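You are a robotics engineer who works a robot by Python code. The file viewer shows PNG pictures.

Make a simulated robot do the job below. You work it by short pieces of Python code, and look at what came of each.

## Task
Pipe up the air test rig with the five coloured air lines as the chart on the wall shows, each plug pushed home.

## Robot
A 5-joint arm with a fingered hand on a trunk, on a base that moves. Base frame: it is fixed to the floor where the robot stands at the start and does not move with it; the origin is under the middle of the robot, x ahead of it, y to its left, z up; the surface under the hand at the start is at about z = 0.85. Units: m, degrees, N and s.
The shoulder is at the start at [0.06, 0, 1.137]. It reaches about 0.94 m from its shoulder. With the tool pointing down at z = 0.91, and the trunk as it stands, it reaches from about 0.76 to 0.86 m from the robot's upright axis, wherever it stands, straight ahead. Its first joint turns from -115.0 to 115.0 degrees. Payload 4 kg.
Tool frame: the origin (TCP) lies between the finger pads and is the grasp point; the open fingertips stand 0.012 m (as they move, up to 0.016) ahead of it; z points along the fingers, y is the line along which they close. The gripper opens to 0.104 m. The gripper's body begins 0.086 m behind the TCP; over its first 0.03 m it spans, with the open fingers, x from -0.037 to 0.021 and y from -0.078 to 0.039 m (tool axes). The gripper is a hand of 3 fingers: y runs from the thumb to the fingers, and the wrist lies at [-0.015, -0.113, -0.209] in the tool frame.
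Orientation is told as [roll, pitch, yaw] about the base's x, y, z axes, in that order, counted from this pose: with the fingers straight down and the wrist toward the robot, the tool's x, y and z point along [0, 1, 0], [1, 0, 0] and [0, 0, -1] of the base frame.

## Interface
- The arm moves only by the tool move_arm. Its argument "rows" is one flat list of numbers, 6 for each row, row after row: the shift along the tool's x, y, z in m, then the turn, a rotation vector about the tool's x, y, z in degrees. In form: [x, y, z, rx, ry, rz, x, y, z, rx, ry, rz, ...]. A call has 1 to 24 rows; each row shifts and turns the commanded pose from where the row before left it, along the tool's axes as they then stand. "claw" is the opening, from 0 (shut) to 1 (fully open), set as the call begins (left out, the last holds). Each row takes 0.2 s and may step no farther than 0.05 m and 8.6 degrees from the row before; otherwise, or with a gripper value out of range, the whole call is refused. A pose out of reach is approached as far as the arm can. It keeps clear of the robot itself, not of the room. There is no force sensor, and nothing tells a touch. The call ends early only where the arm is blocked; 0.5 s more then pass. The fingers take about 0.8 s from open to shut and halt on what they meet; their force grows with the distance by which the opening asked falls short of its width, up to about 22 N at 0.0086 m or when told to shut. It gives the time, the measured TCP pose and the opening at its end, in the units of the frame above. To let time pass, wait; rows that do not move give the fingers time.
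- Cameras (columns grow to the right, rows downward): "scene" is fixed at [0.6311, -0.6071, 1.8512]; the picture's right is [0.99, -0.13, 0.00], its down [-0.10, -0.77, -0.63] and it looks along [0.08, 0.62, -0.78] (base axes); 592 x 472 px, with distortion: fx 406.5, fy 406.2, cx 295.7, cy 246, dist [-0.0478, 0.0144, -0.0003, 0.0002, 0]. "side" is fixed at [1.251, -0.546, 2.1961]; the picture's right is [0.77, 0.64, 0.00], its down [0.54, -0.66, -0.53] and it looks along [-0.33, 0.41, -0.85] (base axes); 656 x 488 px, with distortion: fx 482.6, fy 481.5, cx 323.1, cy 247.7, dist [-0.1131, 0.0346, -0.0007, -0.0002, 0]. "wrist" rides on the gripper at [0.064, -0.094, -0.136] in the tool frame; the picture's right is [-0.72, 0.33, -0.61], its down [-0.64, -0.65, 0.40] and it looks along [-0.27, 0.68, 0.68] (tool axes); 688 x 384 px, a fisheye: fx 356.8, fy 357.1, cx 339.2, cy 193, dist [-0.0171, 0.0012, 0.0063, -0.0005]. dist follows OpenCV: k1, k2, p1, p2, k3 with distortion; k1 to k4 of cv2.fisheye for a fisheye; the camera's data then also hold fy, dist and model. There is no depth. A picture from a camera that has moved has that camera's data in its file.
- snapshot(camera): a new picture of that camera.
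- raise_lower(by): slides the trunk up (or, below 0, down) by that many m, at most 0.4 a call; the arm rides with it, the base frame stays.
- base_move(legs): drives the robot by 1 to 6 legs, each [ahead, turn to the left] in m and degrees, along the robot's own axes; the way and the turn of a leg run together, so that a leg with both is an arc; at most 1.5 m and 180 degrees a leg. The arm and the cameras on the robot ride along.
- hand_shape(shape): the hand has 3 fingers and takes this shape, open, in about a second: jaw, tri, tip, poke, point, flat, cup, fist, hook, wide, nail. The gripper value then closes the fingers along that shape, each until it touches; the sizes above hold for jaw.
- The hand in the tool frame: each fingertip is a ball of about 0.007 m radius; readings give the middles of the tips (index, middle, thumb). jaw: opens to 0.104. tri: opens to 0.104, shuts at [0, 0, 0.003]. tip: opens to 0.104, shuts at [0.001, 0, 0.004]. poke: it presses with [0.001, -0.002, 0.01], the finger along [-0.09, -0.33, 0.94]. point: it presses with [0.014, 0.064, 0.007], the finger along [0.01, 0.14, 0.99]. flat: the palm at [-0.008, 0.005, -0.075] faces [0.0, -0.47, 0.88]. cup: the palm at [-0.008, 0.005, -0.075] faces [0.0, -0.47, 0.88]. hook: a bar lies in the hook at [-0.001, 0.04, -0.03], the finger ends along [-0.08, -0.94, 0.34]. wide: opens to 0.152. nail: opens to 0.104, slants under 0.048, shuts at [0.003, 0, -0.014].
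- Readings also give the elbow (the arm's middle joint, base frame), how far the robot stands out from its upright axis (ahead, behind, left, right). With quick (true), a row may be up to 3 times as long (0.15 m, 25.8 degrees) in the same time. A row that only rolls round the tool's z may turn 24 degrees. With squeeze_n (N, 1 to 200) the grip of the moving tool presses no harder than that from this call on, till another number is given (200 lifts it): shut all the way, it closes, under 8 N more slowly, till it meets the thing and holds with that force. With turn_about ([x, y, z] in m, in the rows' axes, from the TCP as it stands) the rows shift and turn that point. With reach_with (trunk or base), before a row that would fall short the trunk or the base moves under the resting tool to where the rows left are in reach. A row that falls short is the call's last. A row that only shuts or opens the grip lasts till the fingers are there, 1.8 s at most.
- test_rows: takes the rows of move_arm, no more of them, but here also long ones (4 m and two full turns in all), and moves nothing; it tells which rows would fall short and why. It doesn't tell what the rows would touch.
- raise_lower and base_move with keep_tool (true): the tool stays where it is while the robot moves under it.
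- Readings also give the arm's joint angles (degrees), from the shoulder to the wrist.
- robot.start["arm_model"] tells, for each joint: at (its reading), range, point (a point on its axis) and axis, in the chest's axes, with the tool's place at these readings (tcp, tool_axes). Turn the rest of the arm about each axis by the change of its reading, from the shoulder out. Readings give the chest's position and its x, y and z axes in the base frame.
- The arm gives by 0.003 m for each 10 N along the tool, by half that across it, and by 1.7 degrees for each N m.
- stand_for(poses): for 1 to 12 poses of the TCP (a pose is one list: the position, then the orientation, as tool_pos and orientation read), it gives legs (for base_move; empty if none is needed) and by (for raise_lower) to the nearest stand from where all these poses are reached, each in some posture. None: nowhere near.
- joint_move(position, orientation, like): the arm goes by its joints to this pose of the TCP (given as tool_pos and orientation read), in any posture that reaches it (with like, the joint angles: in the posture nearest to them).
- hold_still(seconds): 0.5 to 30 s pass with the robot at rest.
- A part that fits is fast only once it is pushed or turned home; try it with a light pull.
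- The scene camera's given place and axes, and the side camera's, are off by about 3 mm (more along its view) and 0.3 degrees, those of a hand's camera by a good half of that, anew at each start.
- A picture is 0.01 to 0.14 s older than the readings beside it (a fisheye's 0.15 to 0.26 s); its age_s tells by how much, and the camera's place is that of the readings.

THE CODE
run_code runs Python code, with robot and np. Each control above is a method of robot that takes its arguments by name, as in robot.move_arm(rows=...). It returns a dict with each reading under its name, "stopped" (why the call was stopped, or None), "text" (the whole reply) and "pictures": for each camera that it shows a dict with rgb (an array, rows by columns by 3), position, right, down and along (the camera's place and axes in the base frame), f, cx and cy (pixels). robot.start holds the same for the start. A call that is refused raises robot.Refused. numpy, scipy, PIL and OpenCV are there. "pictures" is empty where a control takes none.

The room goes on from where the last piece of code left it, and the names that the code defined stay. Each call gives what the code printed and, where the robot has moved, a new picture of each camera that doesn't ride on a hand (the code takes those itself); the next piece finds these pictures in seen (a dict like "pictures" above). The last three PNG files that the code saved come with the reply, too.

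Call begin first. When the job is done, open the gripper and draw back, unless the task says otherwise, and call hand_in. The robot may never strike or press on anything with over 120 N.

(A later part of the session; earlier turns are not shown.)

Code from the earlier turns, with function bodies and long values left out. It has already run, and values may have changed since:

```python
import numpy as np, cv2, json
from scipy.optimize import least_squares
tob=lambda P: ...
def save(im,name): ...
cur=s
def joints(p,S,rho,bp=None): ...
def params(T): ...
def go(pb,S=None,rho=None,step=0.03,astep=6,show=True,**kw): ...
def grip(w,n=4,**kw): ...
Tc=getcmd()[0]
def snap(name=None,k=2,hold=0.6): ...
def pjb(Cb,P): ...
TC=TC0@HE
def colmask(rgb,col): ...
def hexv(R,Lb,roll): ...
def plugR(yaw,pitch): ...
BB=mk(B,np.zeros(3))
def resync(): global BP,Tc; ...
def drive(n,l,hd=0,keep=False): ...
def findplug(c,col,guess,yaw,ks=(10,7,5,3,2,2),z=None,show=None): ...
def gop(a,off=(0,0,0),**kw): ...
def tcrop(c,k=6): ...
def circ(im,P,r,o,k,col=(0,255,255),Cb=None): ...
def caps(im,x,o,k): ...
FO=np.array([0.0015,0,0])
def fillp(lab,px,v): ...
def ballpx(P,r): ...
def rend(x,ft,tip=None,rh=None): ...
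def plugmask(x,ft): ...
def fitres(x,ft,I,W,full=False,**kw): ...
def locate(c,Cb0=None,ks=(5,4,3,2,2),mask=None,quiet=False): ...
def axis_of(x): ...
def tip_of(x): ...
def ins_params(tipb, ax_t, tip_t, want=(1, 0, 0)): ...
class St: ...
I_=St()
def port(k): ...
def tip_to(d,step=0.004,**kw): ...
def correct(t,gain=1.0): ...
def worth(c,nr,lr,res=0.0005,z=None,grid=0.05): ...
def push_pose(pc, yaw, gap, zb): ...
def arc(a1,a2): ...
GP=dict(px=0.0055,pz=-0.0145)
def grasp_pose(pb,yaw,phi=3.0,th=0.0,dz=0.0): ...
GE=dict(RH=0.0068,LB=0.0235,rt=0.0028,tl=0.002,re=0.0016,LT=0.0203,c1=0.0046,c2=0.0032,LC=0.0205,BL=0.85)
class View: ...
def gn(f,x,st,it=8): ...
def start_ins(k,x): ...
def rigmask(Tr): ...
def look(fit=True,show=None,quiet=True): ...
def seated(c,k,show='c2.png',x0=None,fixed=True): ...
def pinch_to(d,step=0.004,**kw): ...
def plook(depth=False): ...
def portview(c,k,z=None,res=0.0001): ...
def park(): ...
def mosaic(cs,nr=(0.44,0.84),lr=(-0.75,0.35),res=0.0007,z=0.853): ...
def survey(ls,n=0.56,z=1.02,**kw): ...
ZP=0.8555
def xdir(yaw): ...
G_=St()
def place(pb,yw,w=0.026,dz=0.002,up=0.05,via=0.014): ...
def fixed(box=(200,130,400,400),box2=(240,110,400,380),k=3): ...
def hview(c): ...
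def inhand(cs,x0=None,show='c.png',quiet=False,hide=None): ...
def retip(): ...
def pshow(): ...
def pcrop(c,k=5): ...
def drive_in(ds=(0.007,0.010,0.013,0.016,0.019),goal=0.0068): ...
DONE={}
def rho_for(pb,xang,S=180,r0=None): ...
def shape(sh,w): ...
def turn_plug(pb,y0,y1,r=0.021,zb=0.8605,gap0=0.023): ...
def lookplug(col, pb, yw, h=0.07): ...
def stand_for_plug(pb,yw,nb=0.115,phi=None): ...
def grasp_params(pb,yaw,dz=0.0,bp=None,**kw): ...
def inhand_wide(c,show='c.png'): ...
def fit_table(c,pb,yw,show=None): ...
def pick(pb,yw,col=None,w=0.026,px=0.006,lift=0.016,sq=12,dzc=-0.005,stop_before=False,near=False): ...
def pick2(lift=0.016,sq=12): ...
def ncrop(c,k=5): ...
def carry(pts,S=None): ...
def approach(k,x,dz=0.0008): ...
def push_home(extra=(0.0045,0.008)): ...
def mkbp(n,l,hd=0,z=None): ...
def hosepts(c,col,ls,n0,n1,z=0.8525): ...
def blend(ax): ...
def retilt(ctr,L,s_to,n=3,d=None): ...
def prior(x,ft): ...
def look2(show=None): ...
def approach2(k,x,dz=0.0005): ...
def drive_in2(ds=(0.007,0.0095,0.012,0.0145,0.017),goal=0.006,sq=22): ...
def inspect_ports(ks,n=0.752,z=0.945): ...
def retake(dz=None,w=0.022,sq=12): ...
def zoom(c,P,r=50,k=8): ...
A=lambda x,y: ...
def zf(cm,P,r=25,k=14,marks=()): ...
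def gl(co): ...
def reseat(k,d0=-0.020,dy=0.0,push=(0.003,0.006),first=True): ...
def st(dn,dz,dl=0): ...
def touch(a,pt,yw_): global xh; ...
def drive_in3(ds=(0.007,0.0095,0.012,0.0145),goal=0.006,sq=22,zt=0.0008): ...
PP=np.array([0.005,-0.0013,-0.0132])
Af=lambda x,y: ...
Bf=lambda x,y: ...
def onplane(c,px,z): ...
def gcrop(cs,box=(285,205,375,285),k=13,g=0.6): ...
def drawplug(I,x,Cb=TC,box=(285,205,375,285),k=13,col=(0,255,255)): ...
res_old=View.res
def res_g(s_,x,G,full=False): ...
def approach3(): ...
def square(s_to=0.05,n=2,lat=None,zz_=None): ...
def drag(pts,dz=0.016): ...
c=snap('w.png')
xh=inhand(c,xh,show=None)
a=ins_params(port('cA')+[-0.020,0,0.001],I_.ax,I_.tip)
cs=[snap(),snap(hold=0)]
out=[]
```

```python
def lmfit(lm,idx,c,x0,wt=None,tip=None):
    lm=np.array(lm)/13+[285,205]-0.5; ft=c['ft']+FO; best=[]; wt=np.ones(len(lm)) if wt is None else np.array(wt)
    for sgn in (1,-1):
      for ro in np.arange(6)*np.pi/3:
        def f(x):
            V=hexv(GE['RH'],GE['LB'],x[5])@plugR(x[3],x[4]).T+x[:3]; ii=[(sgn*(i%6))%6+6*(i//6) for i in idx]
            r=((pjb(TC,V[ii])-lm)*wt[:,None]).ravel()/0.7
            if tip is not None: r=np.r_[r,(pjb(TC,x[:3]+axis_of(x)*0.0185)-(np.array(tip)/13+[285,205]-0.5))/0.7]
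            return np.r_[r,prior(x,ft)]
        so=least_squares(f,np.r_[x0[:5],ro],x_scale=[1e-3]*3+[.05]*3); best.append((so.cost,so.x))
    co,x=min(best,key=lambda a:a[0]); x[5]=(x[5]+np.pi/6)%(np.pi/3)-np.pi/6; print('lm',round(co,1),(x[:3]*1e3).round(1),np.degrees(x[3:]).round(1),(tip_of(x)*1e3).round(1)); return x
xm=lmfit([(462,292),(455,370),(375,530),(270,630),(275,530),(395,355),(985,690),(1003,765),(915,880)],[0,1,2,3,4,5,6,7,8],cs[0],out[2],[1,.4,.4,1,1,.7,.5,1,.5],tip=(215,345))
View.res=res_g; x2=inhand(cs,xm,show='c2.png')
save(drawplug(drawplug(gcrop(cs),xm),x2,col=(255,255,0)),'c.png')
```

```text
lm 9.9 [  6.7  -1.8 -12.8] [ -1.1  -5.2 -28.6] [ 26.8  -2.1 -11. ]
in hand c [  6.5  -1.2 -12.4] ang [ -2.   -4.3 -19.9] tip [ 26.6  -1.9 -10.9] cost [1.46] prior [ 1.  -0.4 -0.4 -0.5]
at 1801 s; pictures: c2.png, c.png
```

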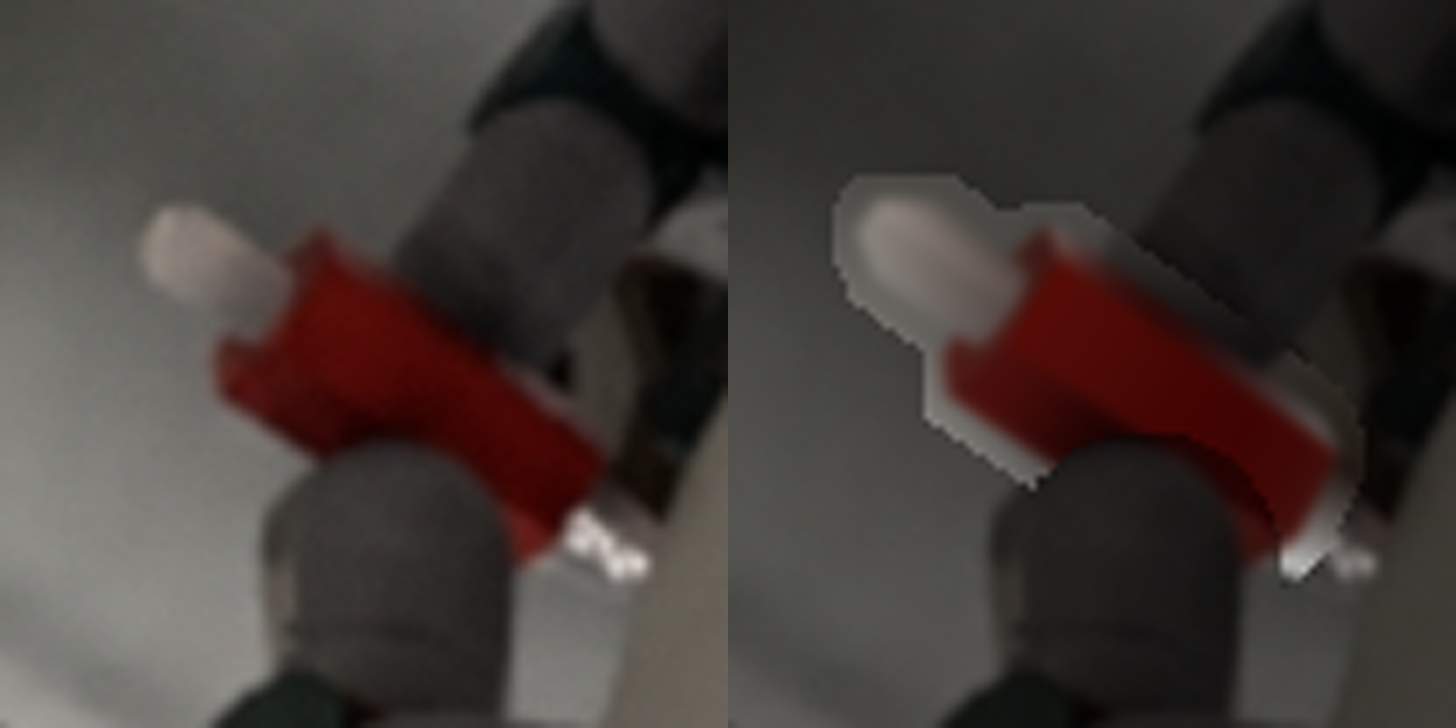

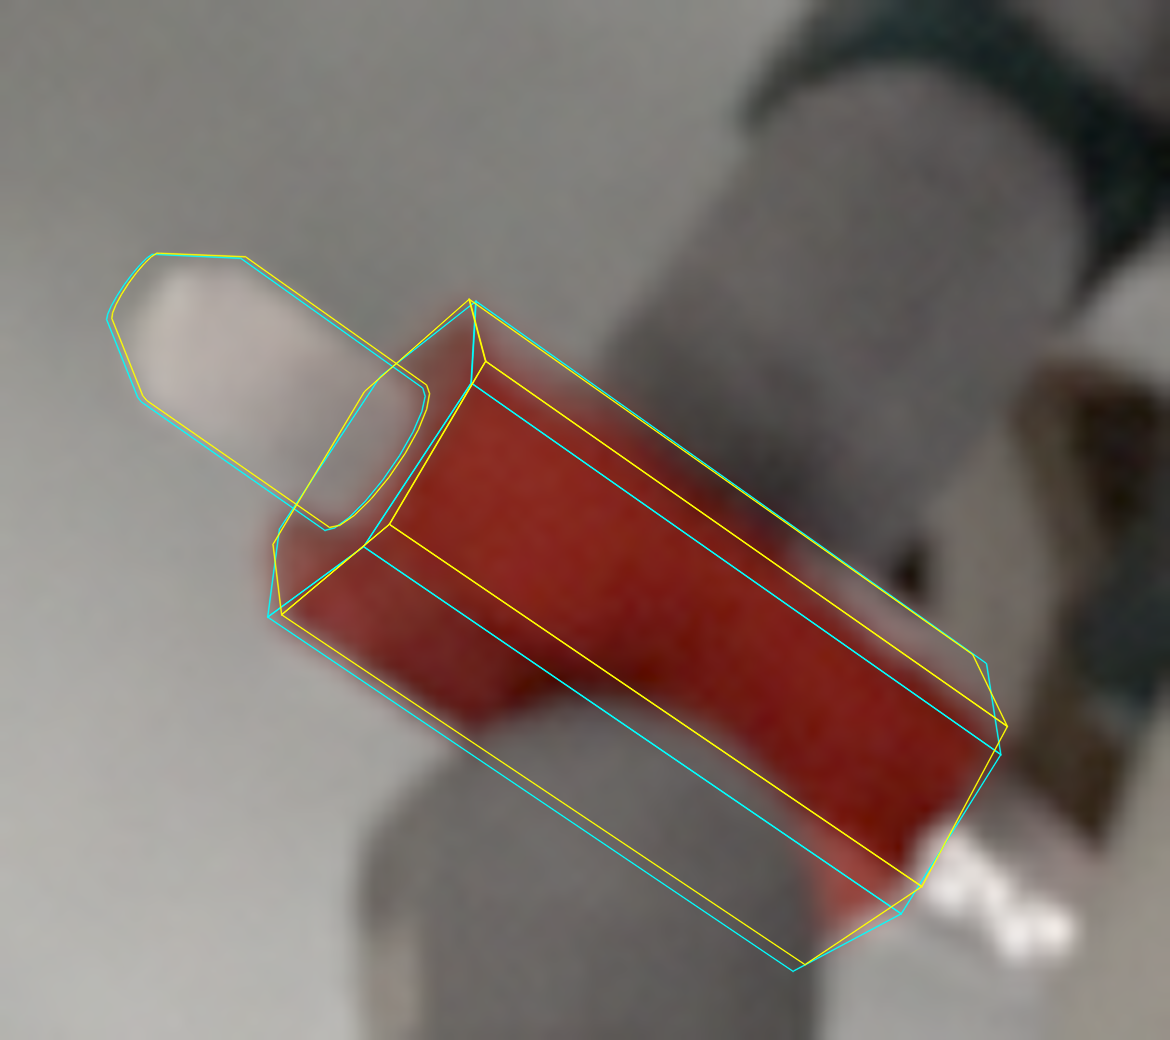

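```python
xh=x2; start_ins('cA',xh); I_.dz=0.0007; I_.off[2]=0.0007
a=ins_params(port('cA')+[-0.018,0,0.0007],I_.ax,I_.tip); gop(a,[0,0,0.03],step=0.012,astep=4,show=False); I_.d=-0.018; look2()
def approach4():
    t=I_.tr-[0,0,0.03]; correct(t,0.8)
    tip_to(-0.017,0.008); t=look2(); correct(t,0.8)
    tip_to(-0.012); t=look2(show='c2.png'); correct(t,0.7)
    if np.linalg.norm(I_.t-I_.tr)>0.003: print('fit differs'); return False
    for i in range(4):
        tip_to(-0.006); t=look2()
        if abs(t[1])<0.0009 and abs(t[2]-I_.dz)<0.001: correct(t*[0,1,1]+[I_.d,0,0],0.6); return True
        correct(t,0.6); tip_to(-0.015)
    return False
ok=approach4(); print(ok); pshow(); c=snap('w.png')
```

```text
cmd -18.0 rigid [-19.    2.1  30.2] tip [-18.7   1.4  29.5] ctr [-38.9   2.3  29.4] yaw,pitch [-2.3  0.4] hand [  6.8  -0.8 -11.6] [-0.8 -2.4] open 0.009
cmd -17.0 rigid [-17.8  -0.7   1. ] tip [-17.7  -0.5   1. ] ctr [-37.9   0.2   0.9] yaw,pitch [-1.9  0.2] hand [  6.6  -1.7 -11.7] [-0.9 -2.8] open 0.0096
cmd -12.0 rigid [-12.1  -0.4   0.3] tip [-12.   -0.2  -0.1] ctr [-32.1   0.6   0.1] yaw,pitch [-2.2 -0.3] hand [  6.6  -1.7 -11.5] [-0.4 -3. ] open 0.0096
cmd -6.0 rigid [-6.3 -0.1  1.6] tip [-6.1  0.1  1.3] ctr [-26.3   0.9   1.4] yaw,pitch [-2.3 -0.4] hand [  6.6  -1.7 -11.5] [-0.4 -3. ] open 0.0096
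True
at 1811 s; pictures: scene, side, c2.png, c.png, w.png
```

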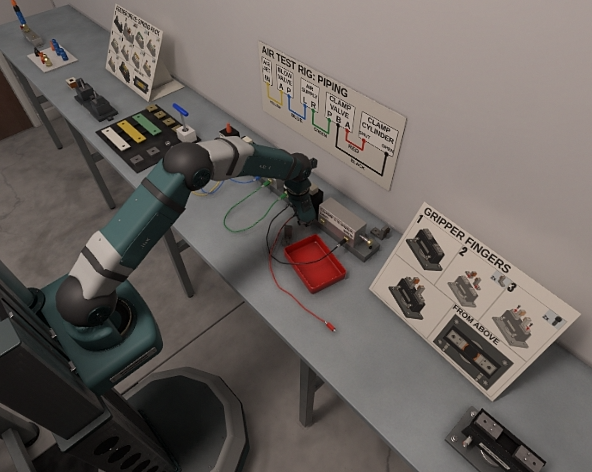

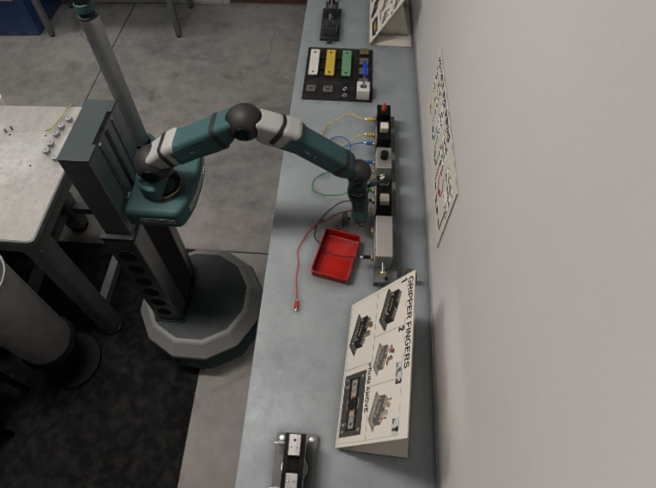

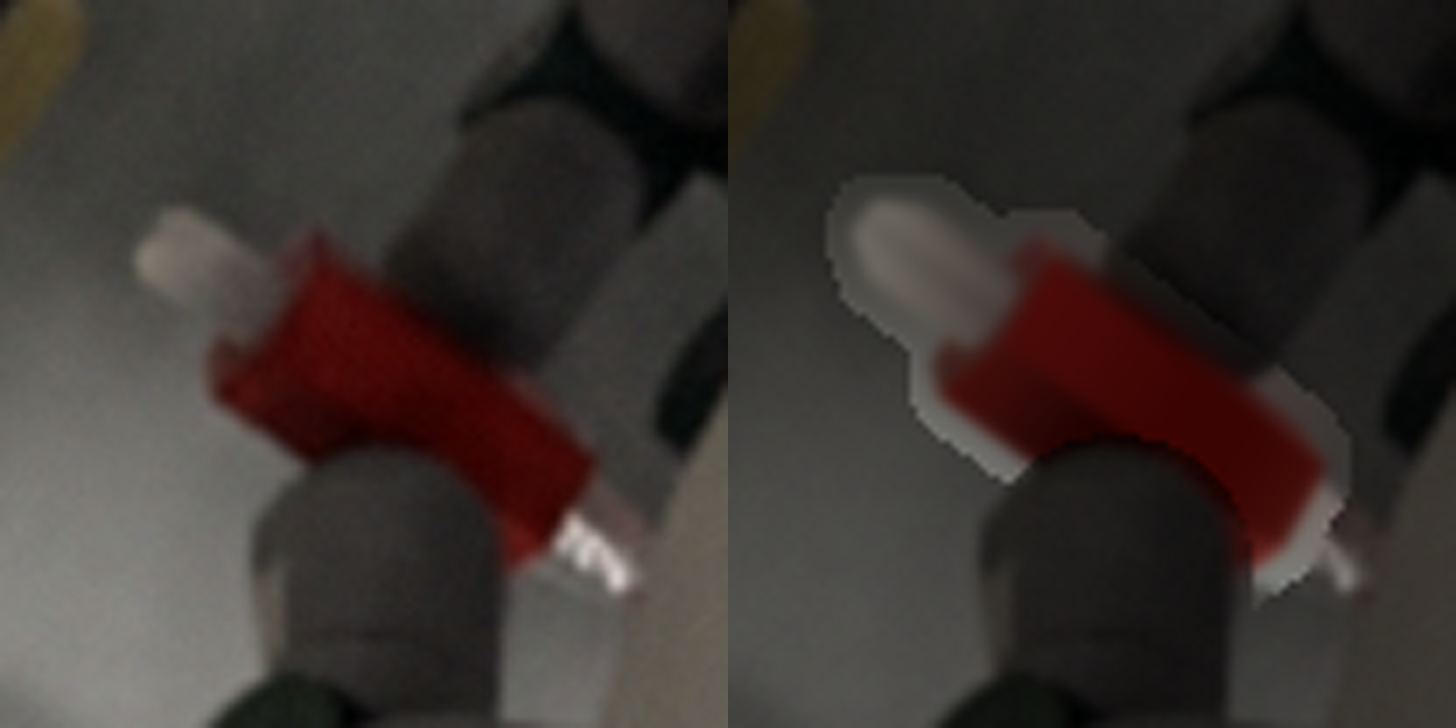

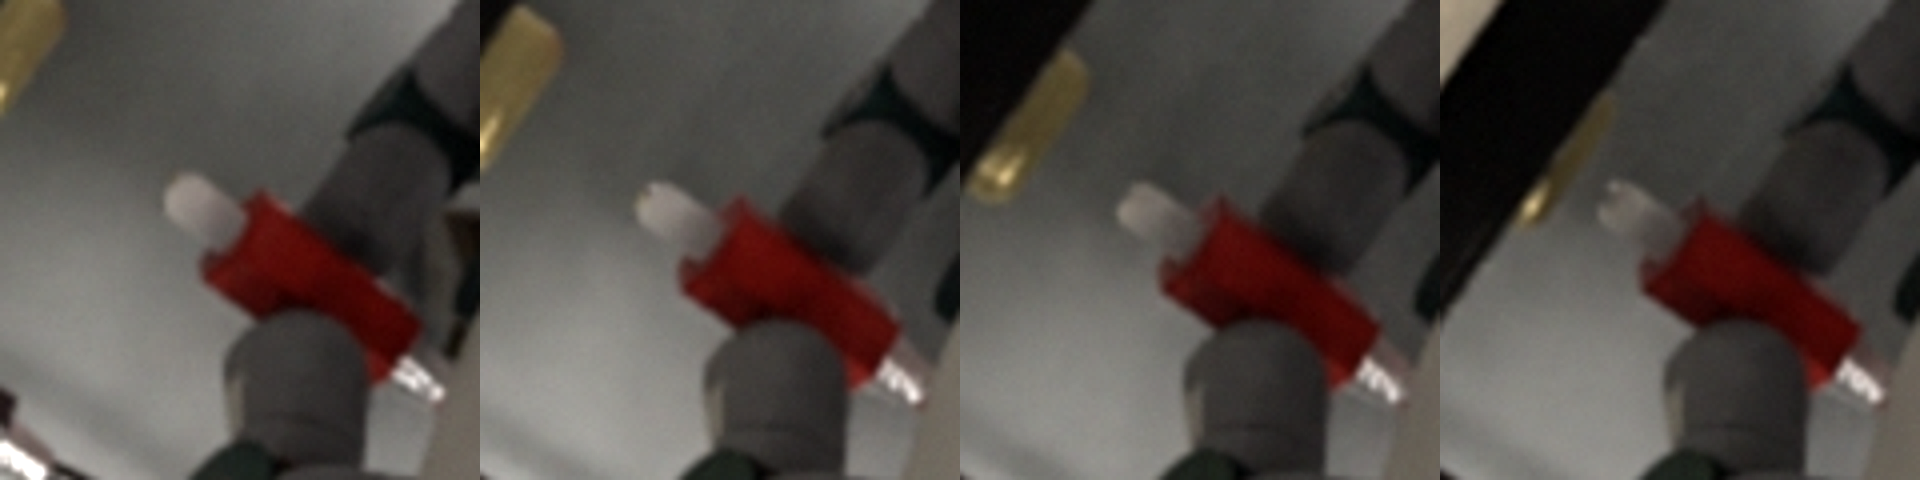

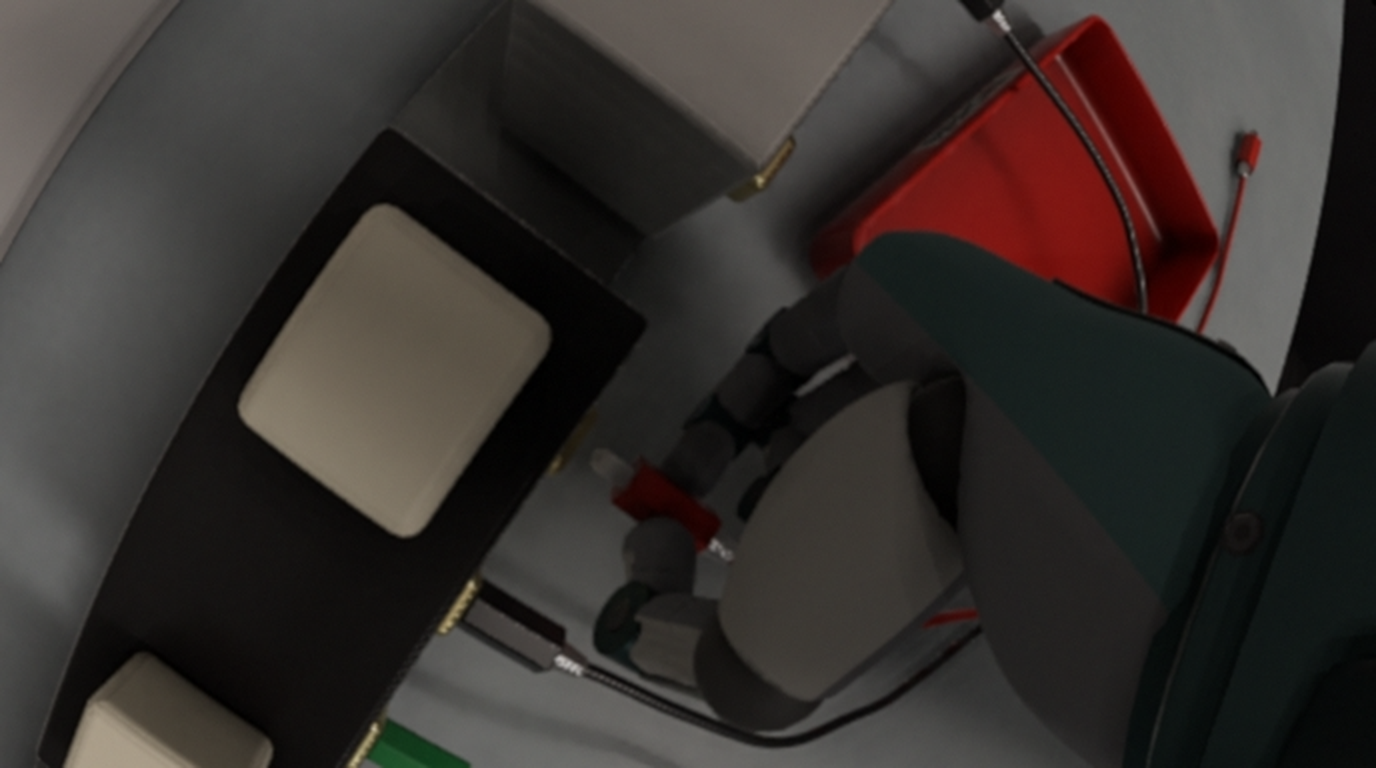

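```python
I_.ax=I_.ax+axis_of(I_.x); I_.ax/=np.linalg.norm(I_.ax)
I_.pics=[]; tip_to(0.001,0.003); look2(); tip_to(0.004,0.002); look2(show='c2.png')
if I_.t[0]>1.2e-3 and abs(I_.t[1])<0.0012: drive_in3((0.007,0.0095,0.012),sq=20)
pshow(); print(cur['fingertips'])
```

```text
cmd 1.0 rigid [ 0.3 -0.2  2.1] tip [ 0.1 -0.   0.9] ctr [-20.1   0.3   1.3] yaw,pitch [-0.9 -1.2] hand [  6.2  -1.2 -11.2] [-0.4 -3.9] open 0.0084
cmd 4.0 rigid [ 3.  -0.6  1.6] tip [ 2.1 -0.4  1.3] ctr [-18.1  -0.1   1. ] yaw,pitch [-0.8  0.8] hand [  5.5  -1.2 -11.5] [-1.7 -2.3] open 0.0068
cmd 7.0 rigid [ 5.  -0.9  0.8] tip [ 3.1 -0.7  1. ] ctr [-17.1  -0.4   0.5] yaw,pitch [-0.8  1.2] hand [  4.6  -1.4 -11.8] [-2.  -2.1] open 0.0064
cmd 9.5 rigid [ 6.3 -0.6  0.6] tip [ 4.2 -0.4  0.7] ctr [-16.   -0.5   0.8] yaw,pitch [ 0.2 -0.2] hand [  4.3  -1.4 -12.4] [-1.9 -3.9] open 0.0062
cmd 12.0 rigid [ 8.6 -0.3  1.2] tip [ 6.9 -0.9  2.1] ctr [-13.2  -0.1   1.3] yaw,pitch [-2.1  2.1] hand [  4.9  -1.3 -12.2] [-1.4 -0.6] open 0.0061
[[0.0041, 0.0087, -0.0129], [-0.0095, -0.0023, -0.0593], [0.0016, -0.012, -0.0162]]
at 1824 s; pictures: scene, side, c2.png, c.png
```

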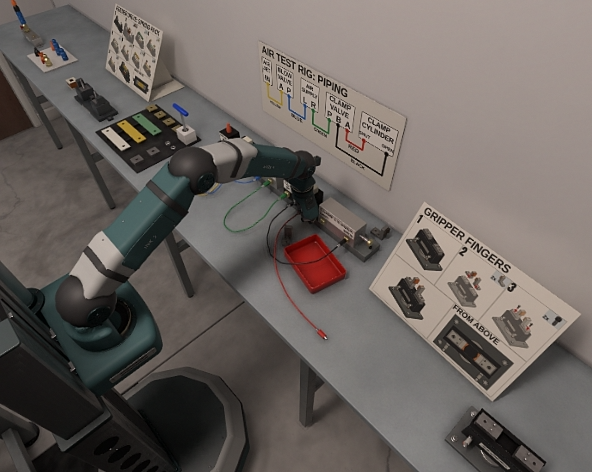

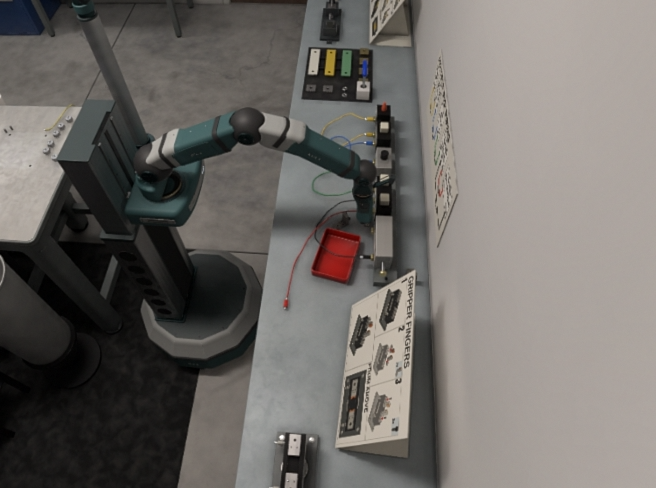

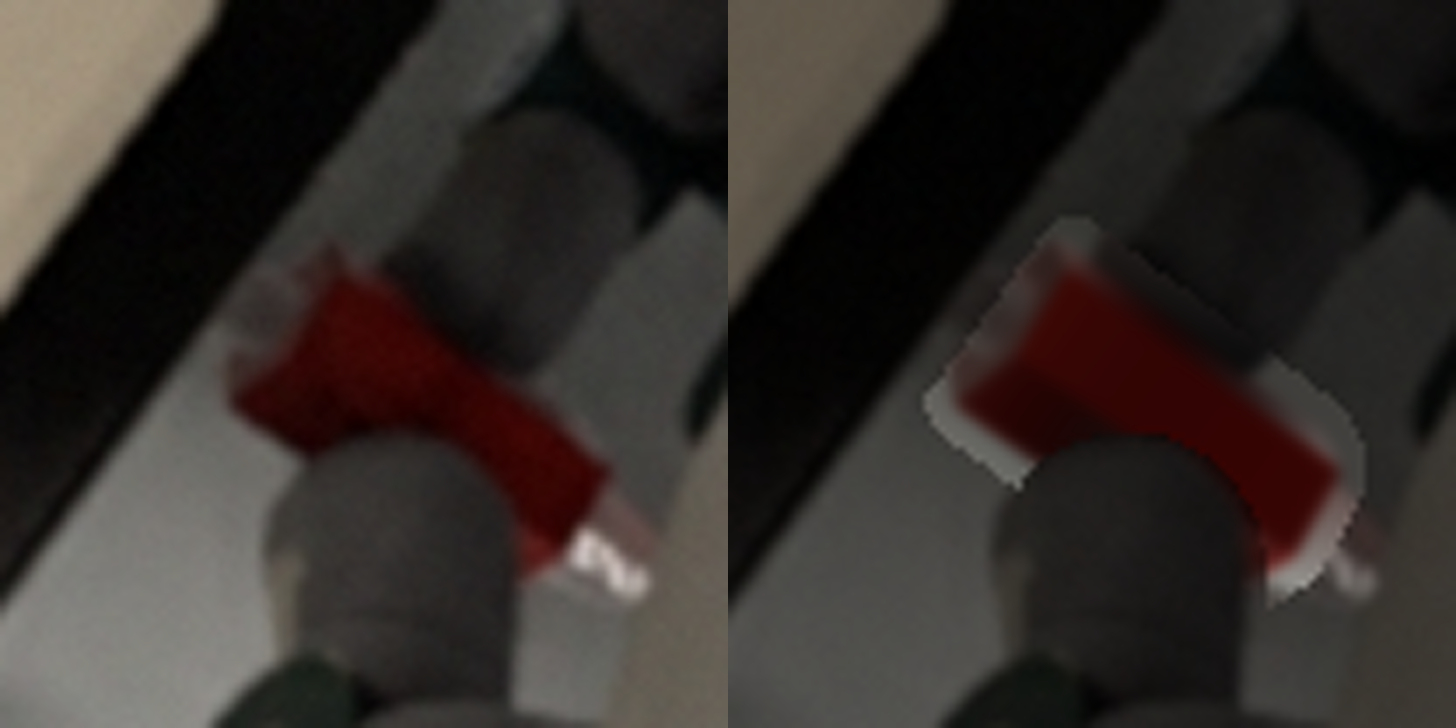

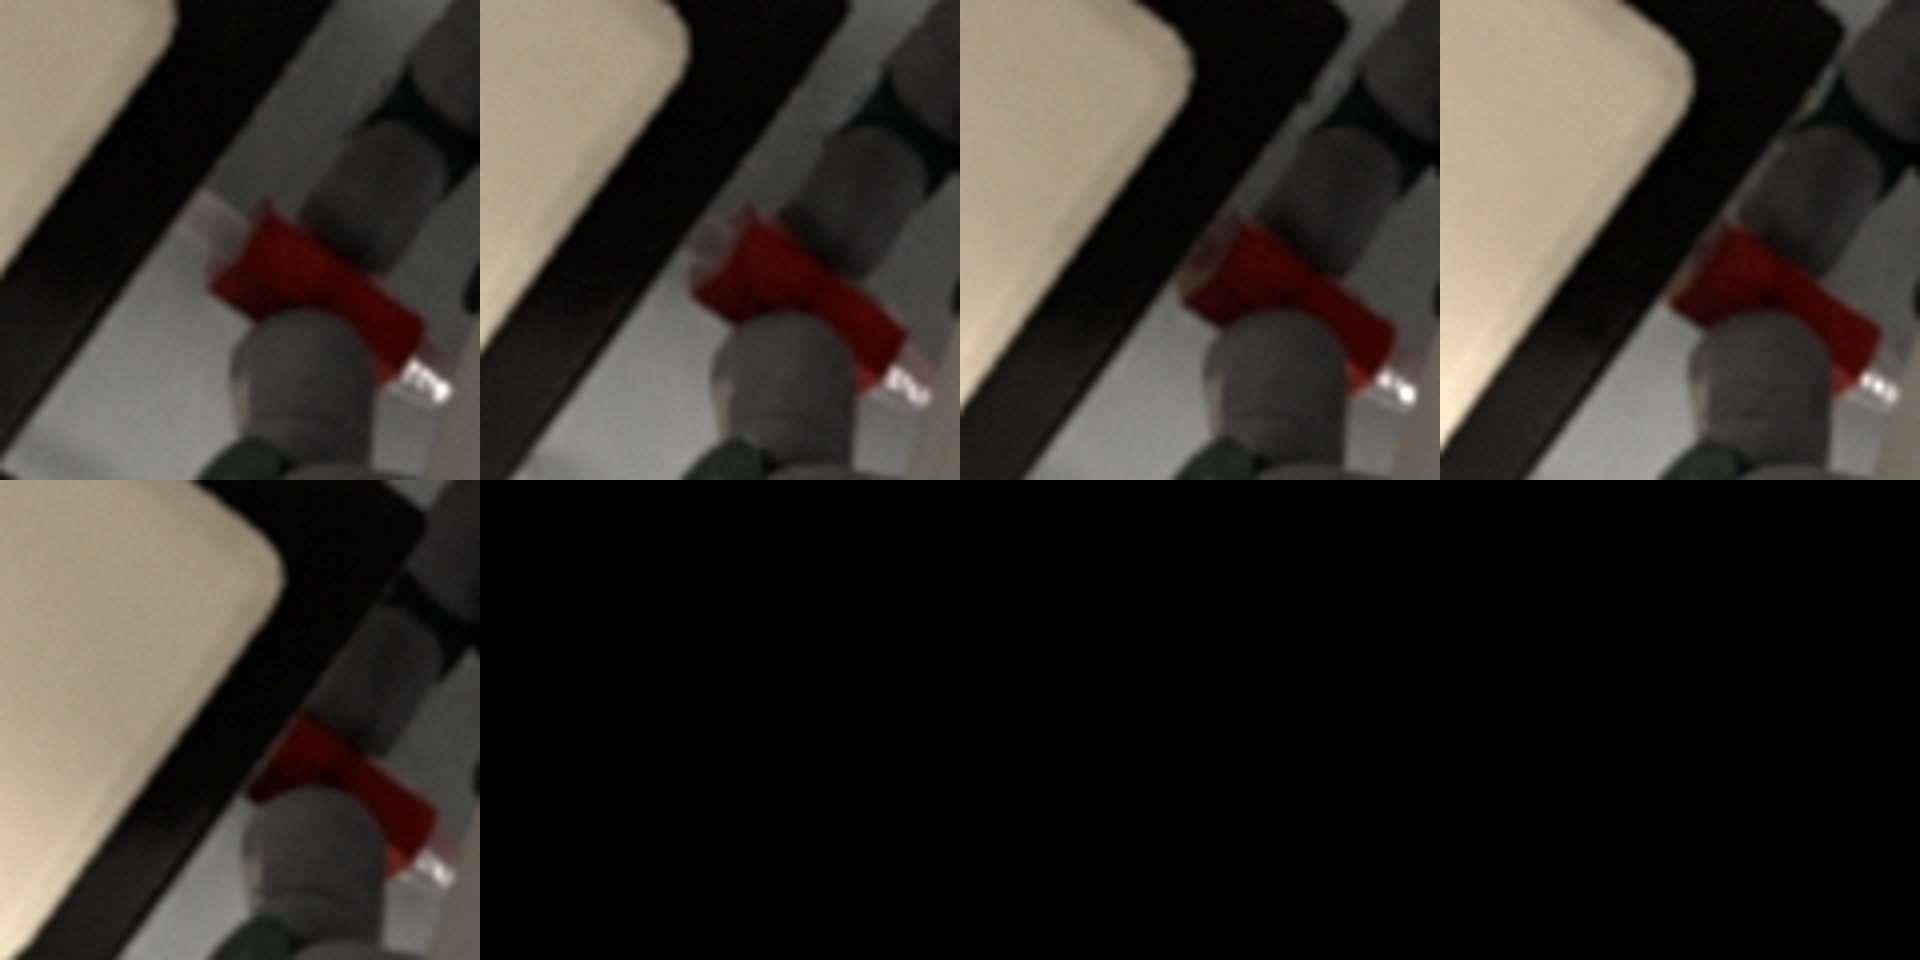

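```python
def quick_home(k):
    I_.pics=[]; tip_to(I_.d-0.004,0.004); grip(0.021,n=3); d0=-0.0318
    I_.ax=np.array([0.992,0,0.125]); I_.ax/=np.linalg.norm(I_.ax)
    pinch_to(d0); t=plook(); e=t[1:]-[0,0.0005]
    if np.abs(e).max()>0.0008: I_.off[1:]-=e*0.7; pinch_to(d0)
    grip(0.0,n=4,squeeze_n=15); pinch_to(d0+0.0085,0.002); I_.pics.append(snap(hold=0.5))
    pinch_to(d0+0.002,0.004); grip(0.022,n=3); pinch_to(d0-0.003,0.005)
    c=snap(hold=0.5); DONE[k]=c; I_.pics.append(c)
    p,S,rho=params(Tc); go(tob(p)+[-0.002,0.0,0.03],S,rho,step=0.015,show=False); go(tob(p)+[-0.025,0.0,0.08],S,rho,show=False)
quick_home('cA')
p=[0.50,-0.52,0.99]; go(p,180,rho_for(p,0),step=0.045,astep=8,show=False); c=snap(hold=0.5)
def redblob(c,n0=(0.44,0.66),l0=(-0.66,-0.47)):
    Cb=BB@c['Tm']@TC; nn,ll=np.meshgrid(np.arange(*n0,0.001),np.arange(*l0,0.001),indexing='ij'); P_=np.stack([nn,ll,np.full_like(nn,ZP)],-1); px=pjb(Cb,P_).astype(np.float32)
    m=cv2.remap(colmask(c['rgb'],'red').astype(np.float32),px[...,0],px[...,1],cv2.INTER_LINEAR)>0.3; m=cv2.morphologyEx(m.astype(np.uint8),cv2.MORPH_OPEN,np.ones((7,7),np.uint8))
    n_,lab,st_,ce=cv2.connectedComponentsWithStats(m); j=[i for i in range(1,n_) if 120<st_[i,4]<600]; j=min(j,key=lambda i:ce[i][0]); Q=P_[lab==j][:,:2]; w_,v_=np.linalg.eigh(np.cov(Q.T)); d=v_[:,1]*(-np.sign(v_[1,1]))
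    return Q.mean(0),np.degrees(np.arctan2(d[1],d[0]))
g_=redblob(c); print(g_); pb,yw=findplug(c,'red',*g_); print(cur['time']); save(c['rgb'],'w.png')
```

```text
open 0.0222 [[0.0019, 0.0182, -0.0145], [-0.0092, -0.0026, -0.048], [0.0016, -0.02, -0.0162]]
cmd -31.8 pinch-port [-32.5   0.6   1.2] open 0.0222 ft [  1.9  18.2 -14.5   1.6 -20.  -16.2]
open 0.0 [[0.0054, 0.0052, -0.0133], [-0.008, -0.0032, -0.0581], [0.0028, -0.0095, -0.0166]]
open 0.023 [[0.0022, 0.0195, -0.0143], [-0.0093, -0.0038, -0.0469], [0.003, -0.019, -0.0147]]
(array([ 0.5435, -0.5509]), np.float64(-90.0))
plug red [ 0.5438 -0.5504] -91.1 res 0.15 54
1842.5
at 1843 s; pictures: scene, side, w.png
```

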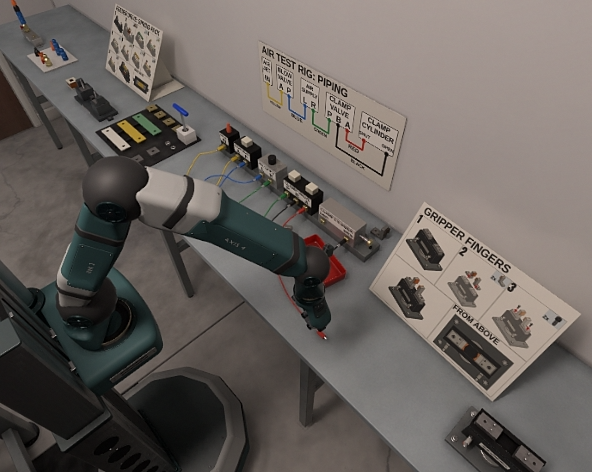

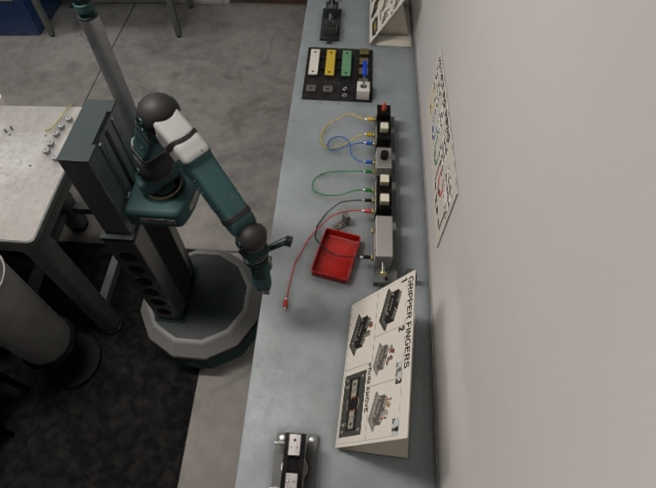

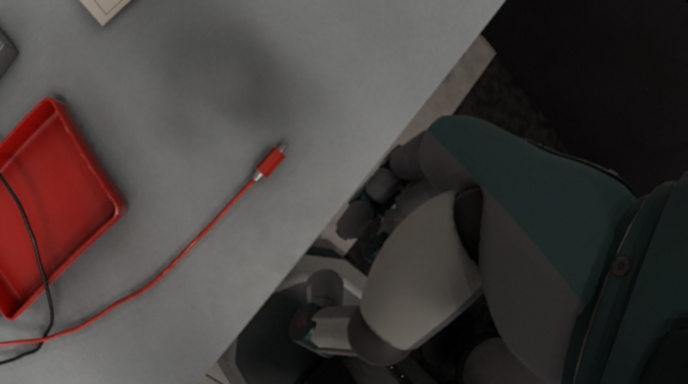

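```python
View.res=res_old; c=DONE['cA']; locate(c,quiet=True); seated(c,'cA',show=None); c1_=I_.pics[-2]; Tr=locate(c1_,quiet=True); print('pinch in push',((Tr[:3,:3]@PP+Tr[:3,3]-port('cA'))*1e3).round(1))
save(np.hstack([portview(c,'cA'),portview(c,'cB'),portview(DONE['cB'],'cB'),portview(DONE['cP'],'cP')]),'c2.png'); pshow()
GP['px']=0.007; print([stand_for_plug(pb,yw,0.11,ph) for ph in (-5,-6,-7)])
```

```text
cA depth [ 7.4 -0.   0. ] [-3.1 -0.7 18.2] [np.float64(7.4), np.float64(7.3), np.float64(7.4), np.float64(7.4)]
pinch in push [-30.2   0.    1.1]
[np.float64(-0.4817643061190119), np.float64(-0.4739005773189597), np.float64(-0.46605116731108376)]
at 1843 s; pictures: c2.png, c.png
```

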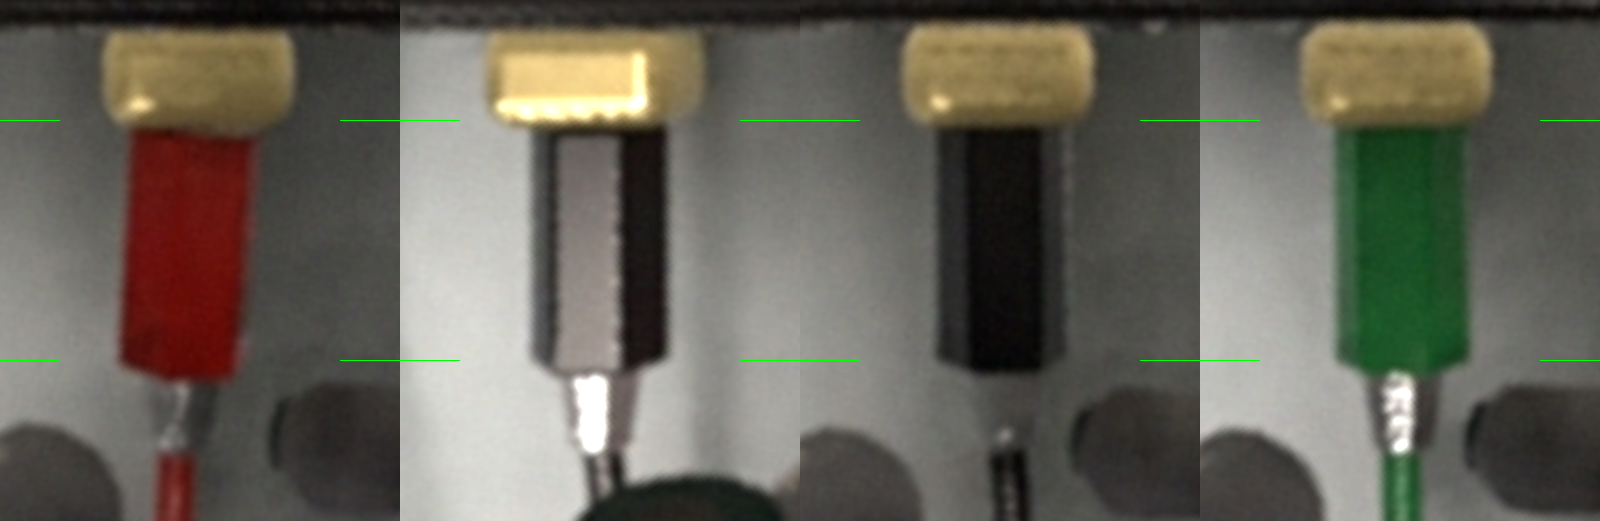

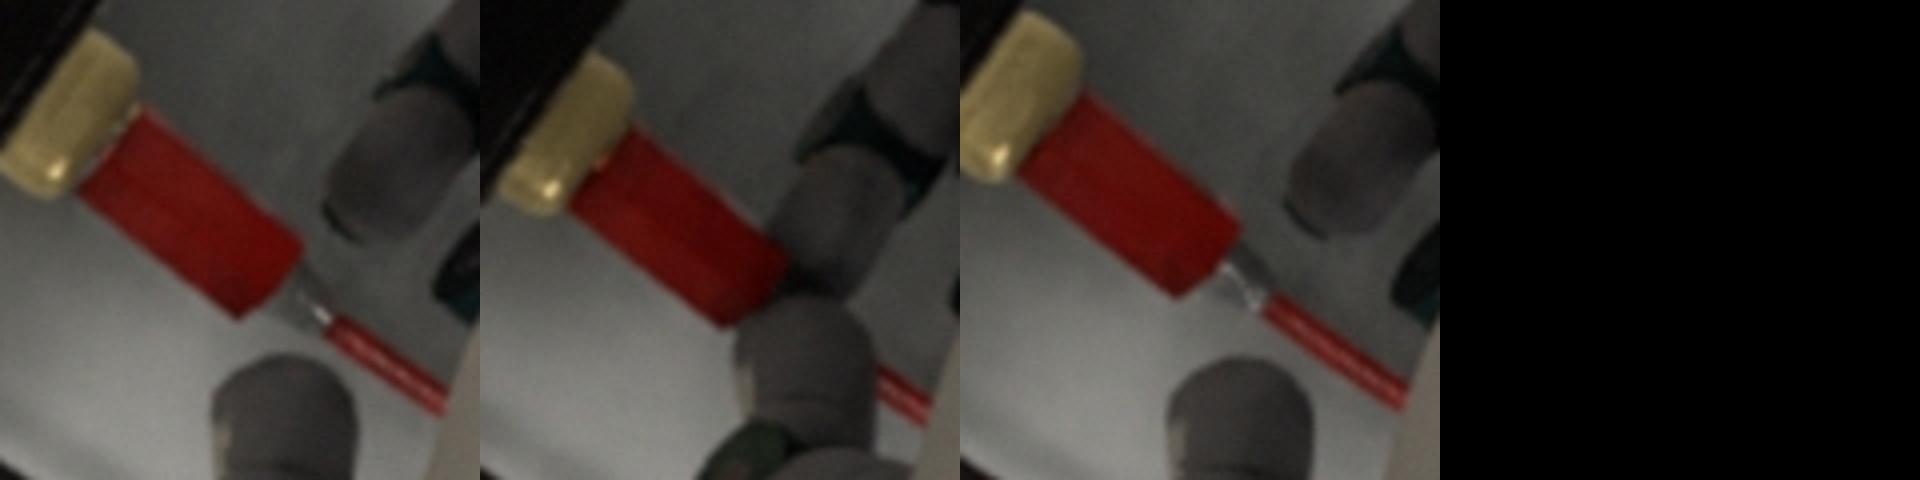

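```python
p=[0.70,-0.23,1.0]; go(p,176,rho_for(p,0,176,params(Tc)[2]),step=0.04,astep=7,show=False)
reseat('cA',d0=-0.020,dy=-0.0003,push=(0.003,0.0065))
```

```text
open 0.023 [[0.0022, 0.0195, -0.0143], [-0.0093, -0.0038, -0.0469], [0.003, -0.019, -0.0147]]
cmd -24.0 pinch-port [-24.7   0.5   0.2] open 0.023 ft [  2.2  19.5 -14.3   3.  -19.  -14.7]
cA depth [ 7.3 -0.1  0. ] [-3.4 -0.  18.7] [np.float64(7.3), np.float64(7.3), np.float64(7.3), np.float64(7.3)]
cmd -20.0 pinch-port [-21.   -0.2   0.5] open 0.023 ft [  2.2  19.5 -14.3   3.  -19.  -14.7]
open 0.0064 [[0.0082, 0.0091, -0.0125], [-0.0091, -0.0037, -0.0583], [0.0036, -0.0137, -0.0151]]
cmd -20.0 pinch-port [-22.4  -0.7   0.1] open 0.0063 ft [  8.2   9.1 -12.5   3.6 -13.7 -15.1]
cA depth [7.1 0.4 0. ] [ 0.7 -0.4 30. ] [np.float64(7.0), np.float64(6.8), np.float64(7.2), np.float64(7.1)]
cmd -17.0 pinch-port [-21.4  -0.9   0. ] open 0.0061 ft [  4.5   9.  -13.6   3.6 -13.7 -15.1]
cA depth [7.4 0.2 0. ] [ 0.4 -0.6 29.7] [np.float64(7.3), np.float64(7.4), np.float64(7.4), np.float64(7.3)]
cmd -13.5 pinch-port [-18.7  -0.7   1.9] open 0.0065 ft [  4.4   9.2 -12.4   3.6 -13.7 -15.1]
cA depth [7.1 0.  0. ] [-5.4  1.5 39.9] [np.float64(6.7), np.float64(7.1), np.float64(6.9), np.float64(6.9)]
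open 0.0237 [[0.0019, 0.0191, -0.0138], [-0.0088, -0.0044, -0.0479], [0.0027, -0.0182, -0.0151]]
cA depth [7.8 0.1 0.1] [-0.5 -0.9 18.2] [np.float64(7.8), np.float64(7.8), np.float64(7.7), np.float64(7.8)]
cA depth [7.2 0.  0. ] [-1.  -0.2 20.7] [np.float64(7.2), np.float64(7.2), np.float64(7.2), np.float64(7.2)]
at 1864 s; pictures: scene, side, c2.png, c.png
```

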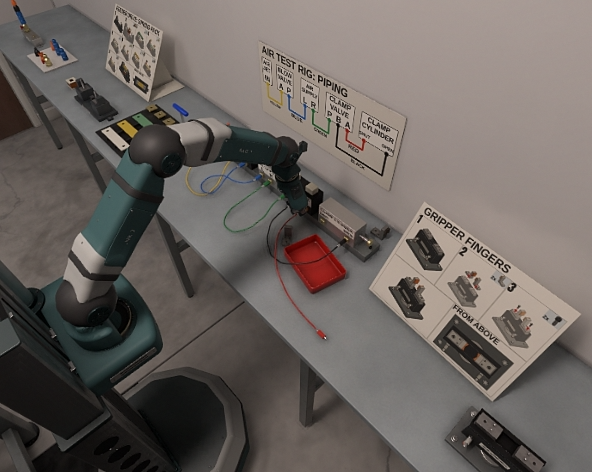

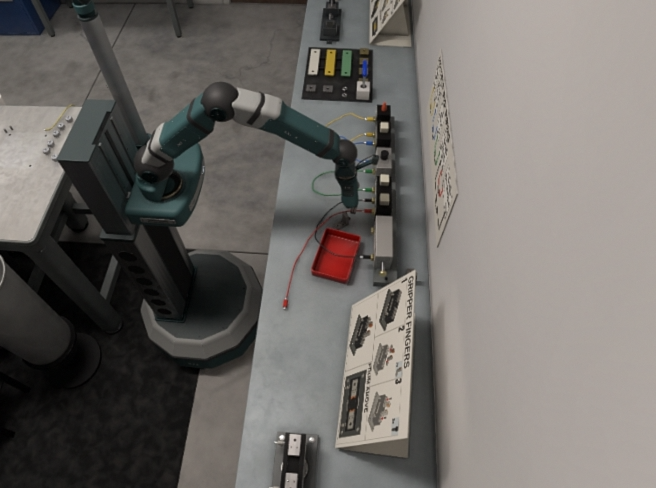

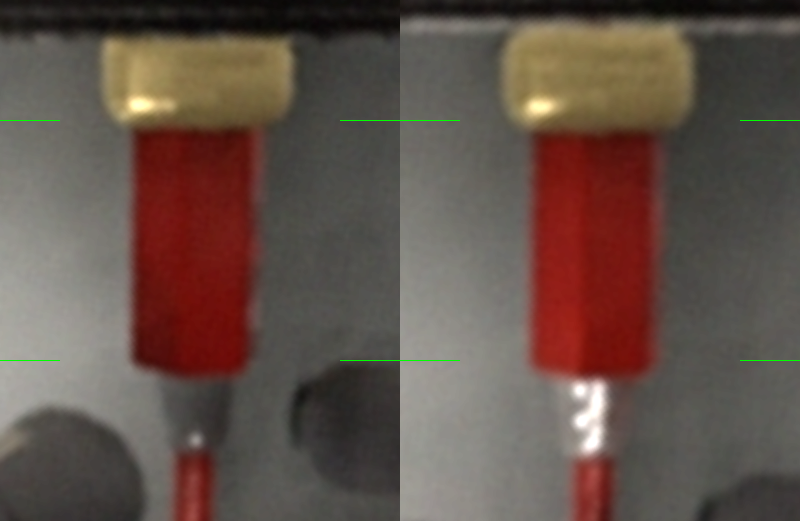

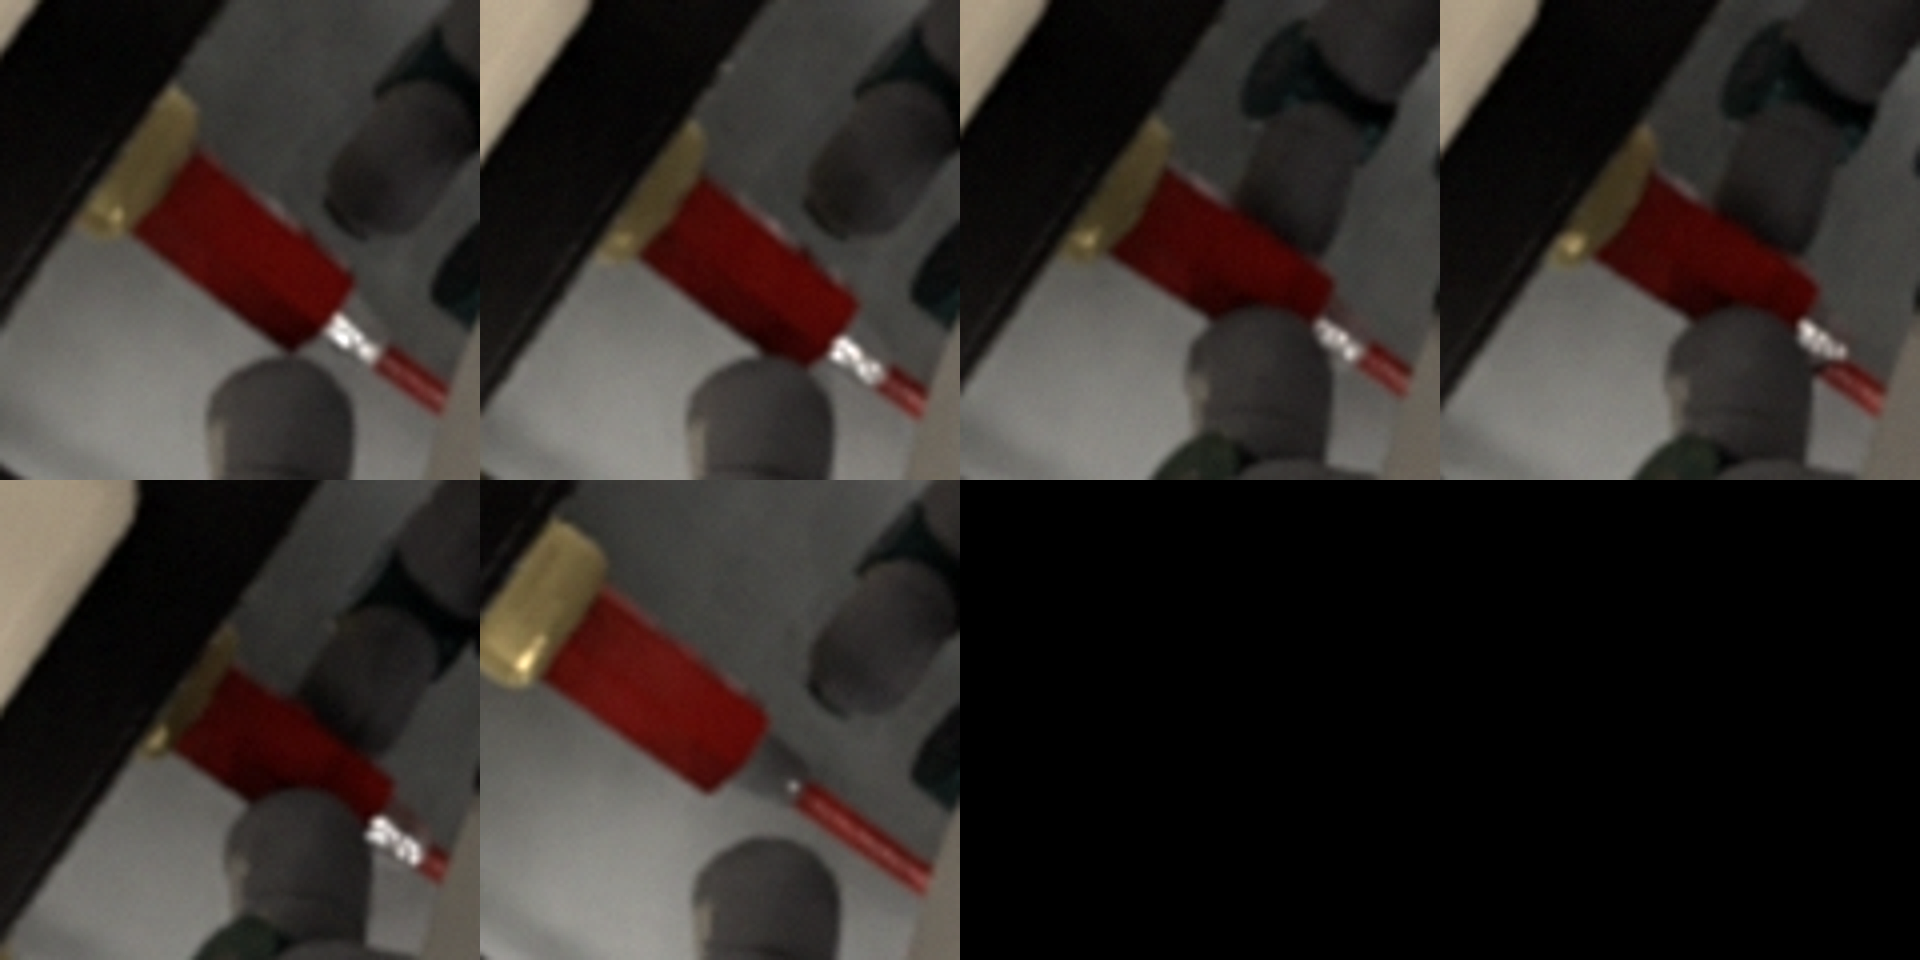

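```python
park(); drive(0.11,-0.472)
p=[0.50,-0.52,0.99]; go(p,180,rho_for(p,0),step=0.045,astep=8,show=False); c=snap(hold=0.5)
g_=redblob(c); pb,yw=findplug(c,'red',*g_); GP['px']=0.007; a,phi=grasp_params(pb,yw); print(phi,joints(*a))
pick(pb,yw,'red',w=0.026,px=0.007,stop_before=True,dzc=-0.0045); save(ncrop(G_.pics[0]),'c.png'); print(G_.pb,G_.yw)
```

```text
t 1878.1 tcp(b) [ 0.5964 -0.4643  1.1201] ori [-0.1, 21.9, 34.7] q [  2.1   2.9 112.1  49.7  -0.2] open 0.023 base(b) [ 0.1111 -0.4745] 1.5 chz 1.1372  
plug red [ 0.5448 -0.5507] -91.8 res 0.19 54
hand yaw off by 0.5
-5.970362239622722 (array([ 10.6804,  48.0186, 100.6623,  68.7296, 170.1418]), np.float64(0.5002513473242683))
hand yaw off by 0.5
phi -6.0 joints [ 11.  48. 101.  69. 170.]
plug red [ 0.5441 -0.5492] -92.4 res 0.29 77
phi -6.1
near fit [0.1 0.5] -0.6 off [ 0.1 -2.4 -0.6]
[ 0.5441 -0.5493] -90.95837378805291
at 1892 s; pictures: scene, side, c2.png, c.png
```

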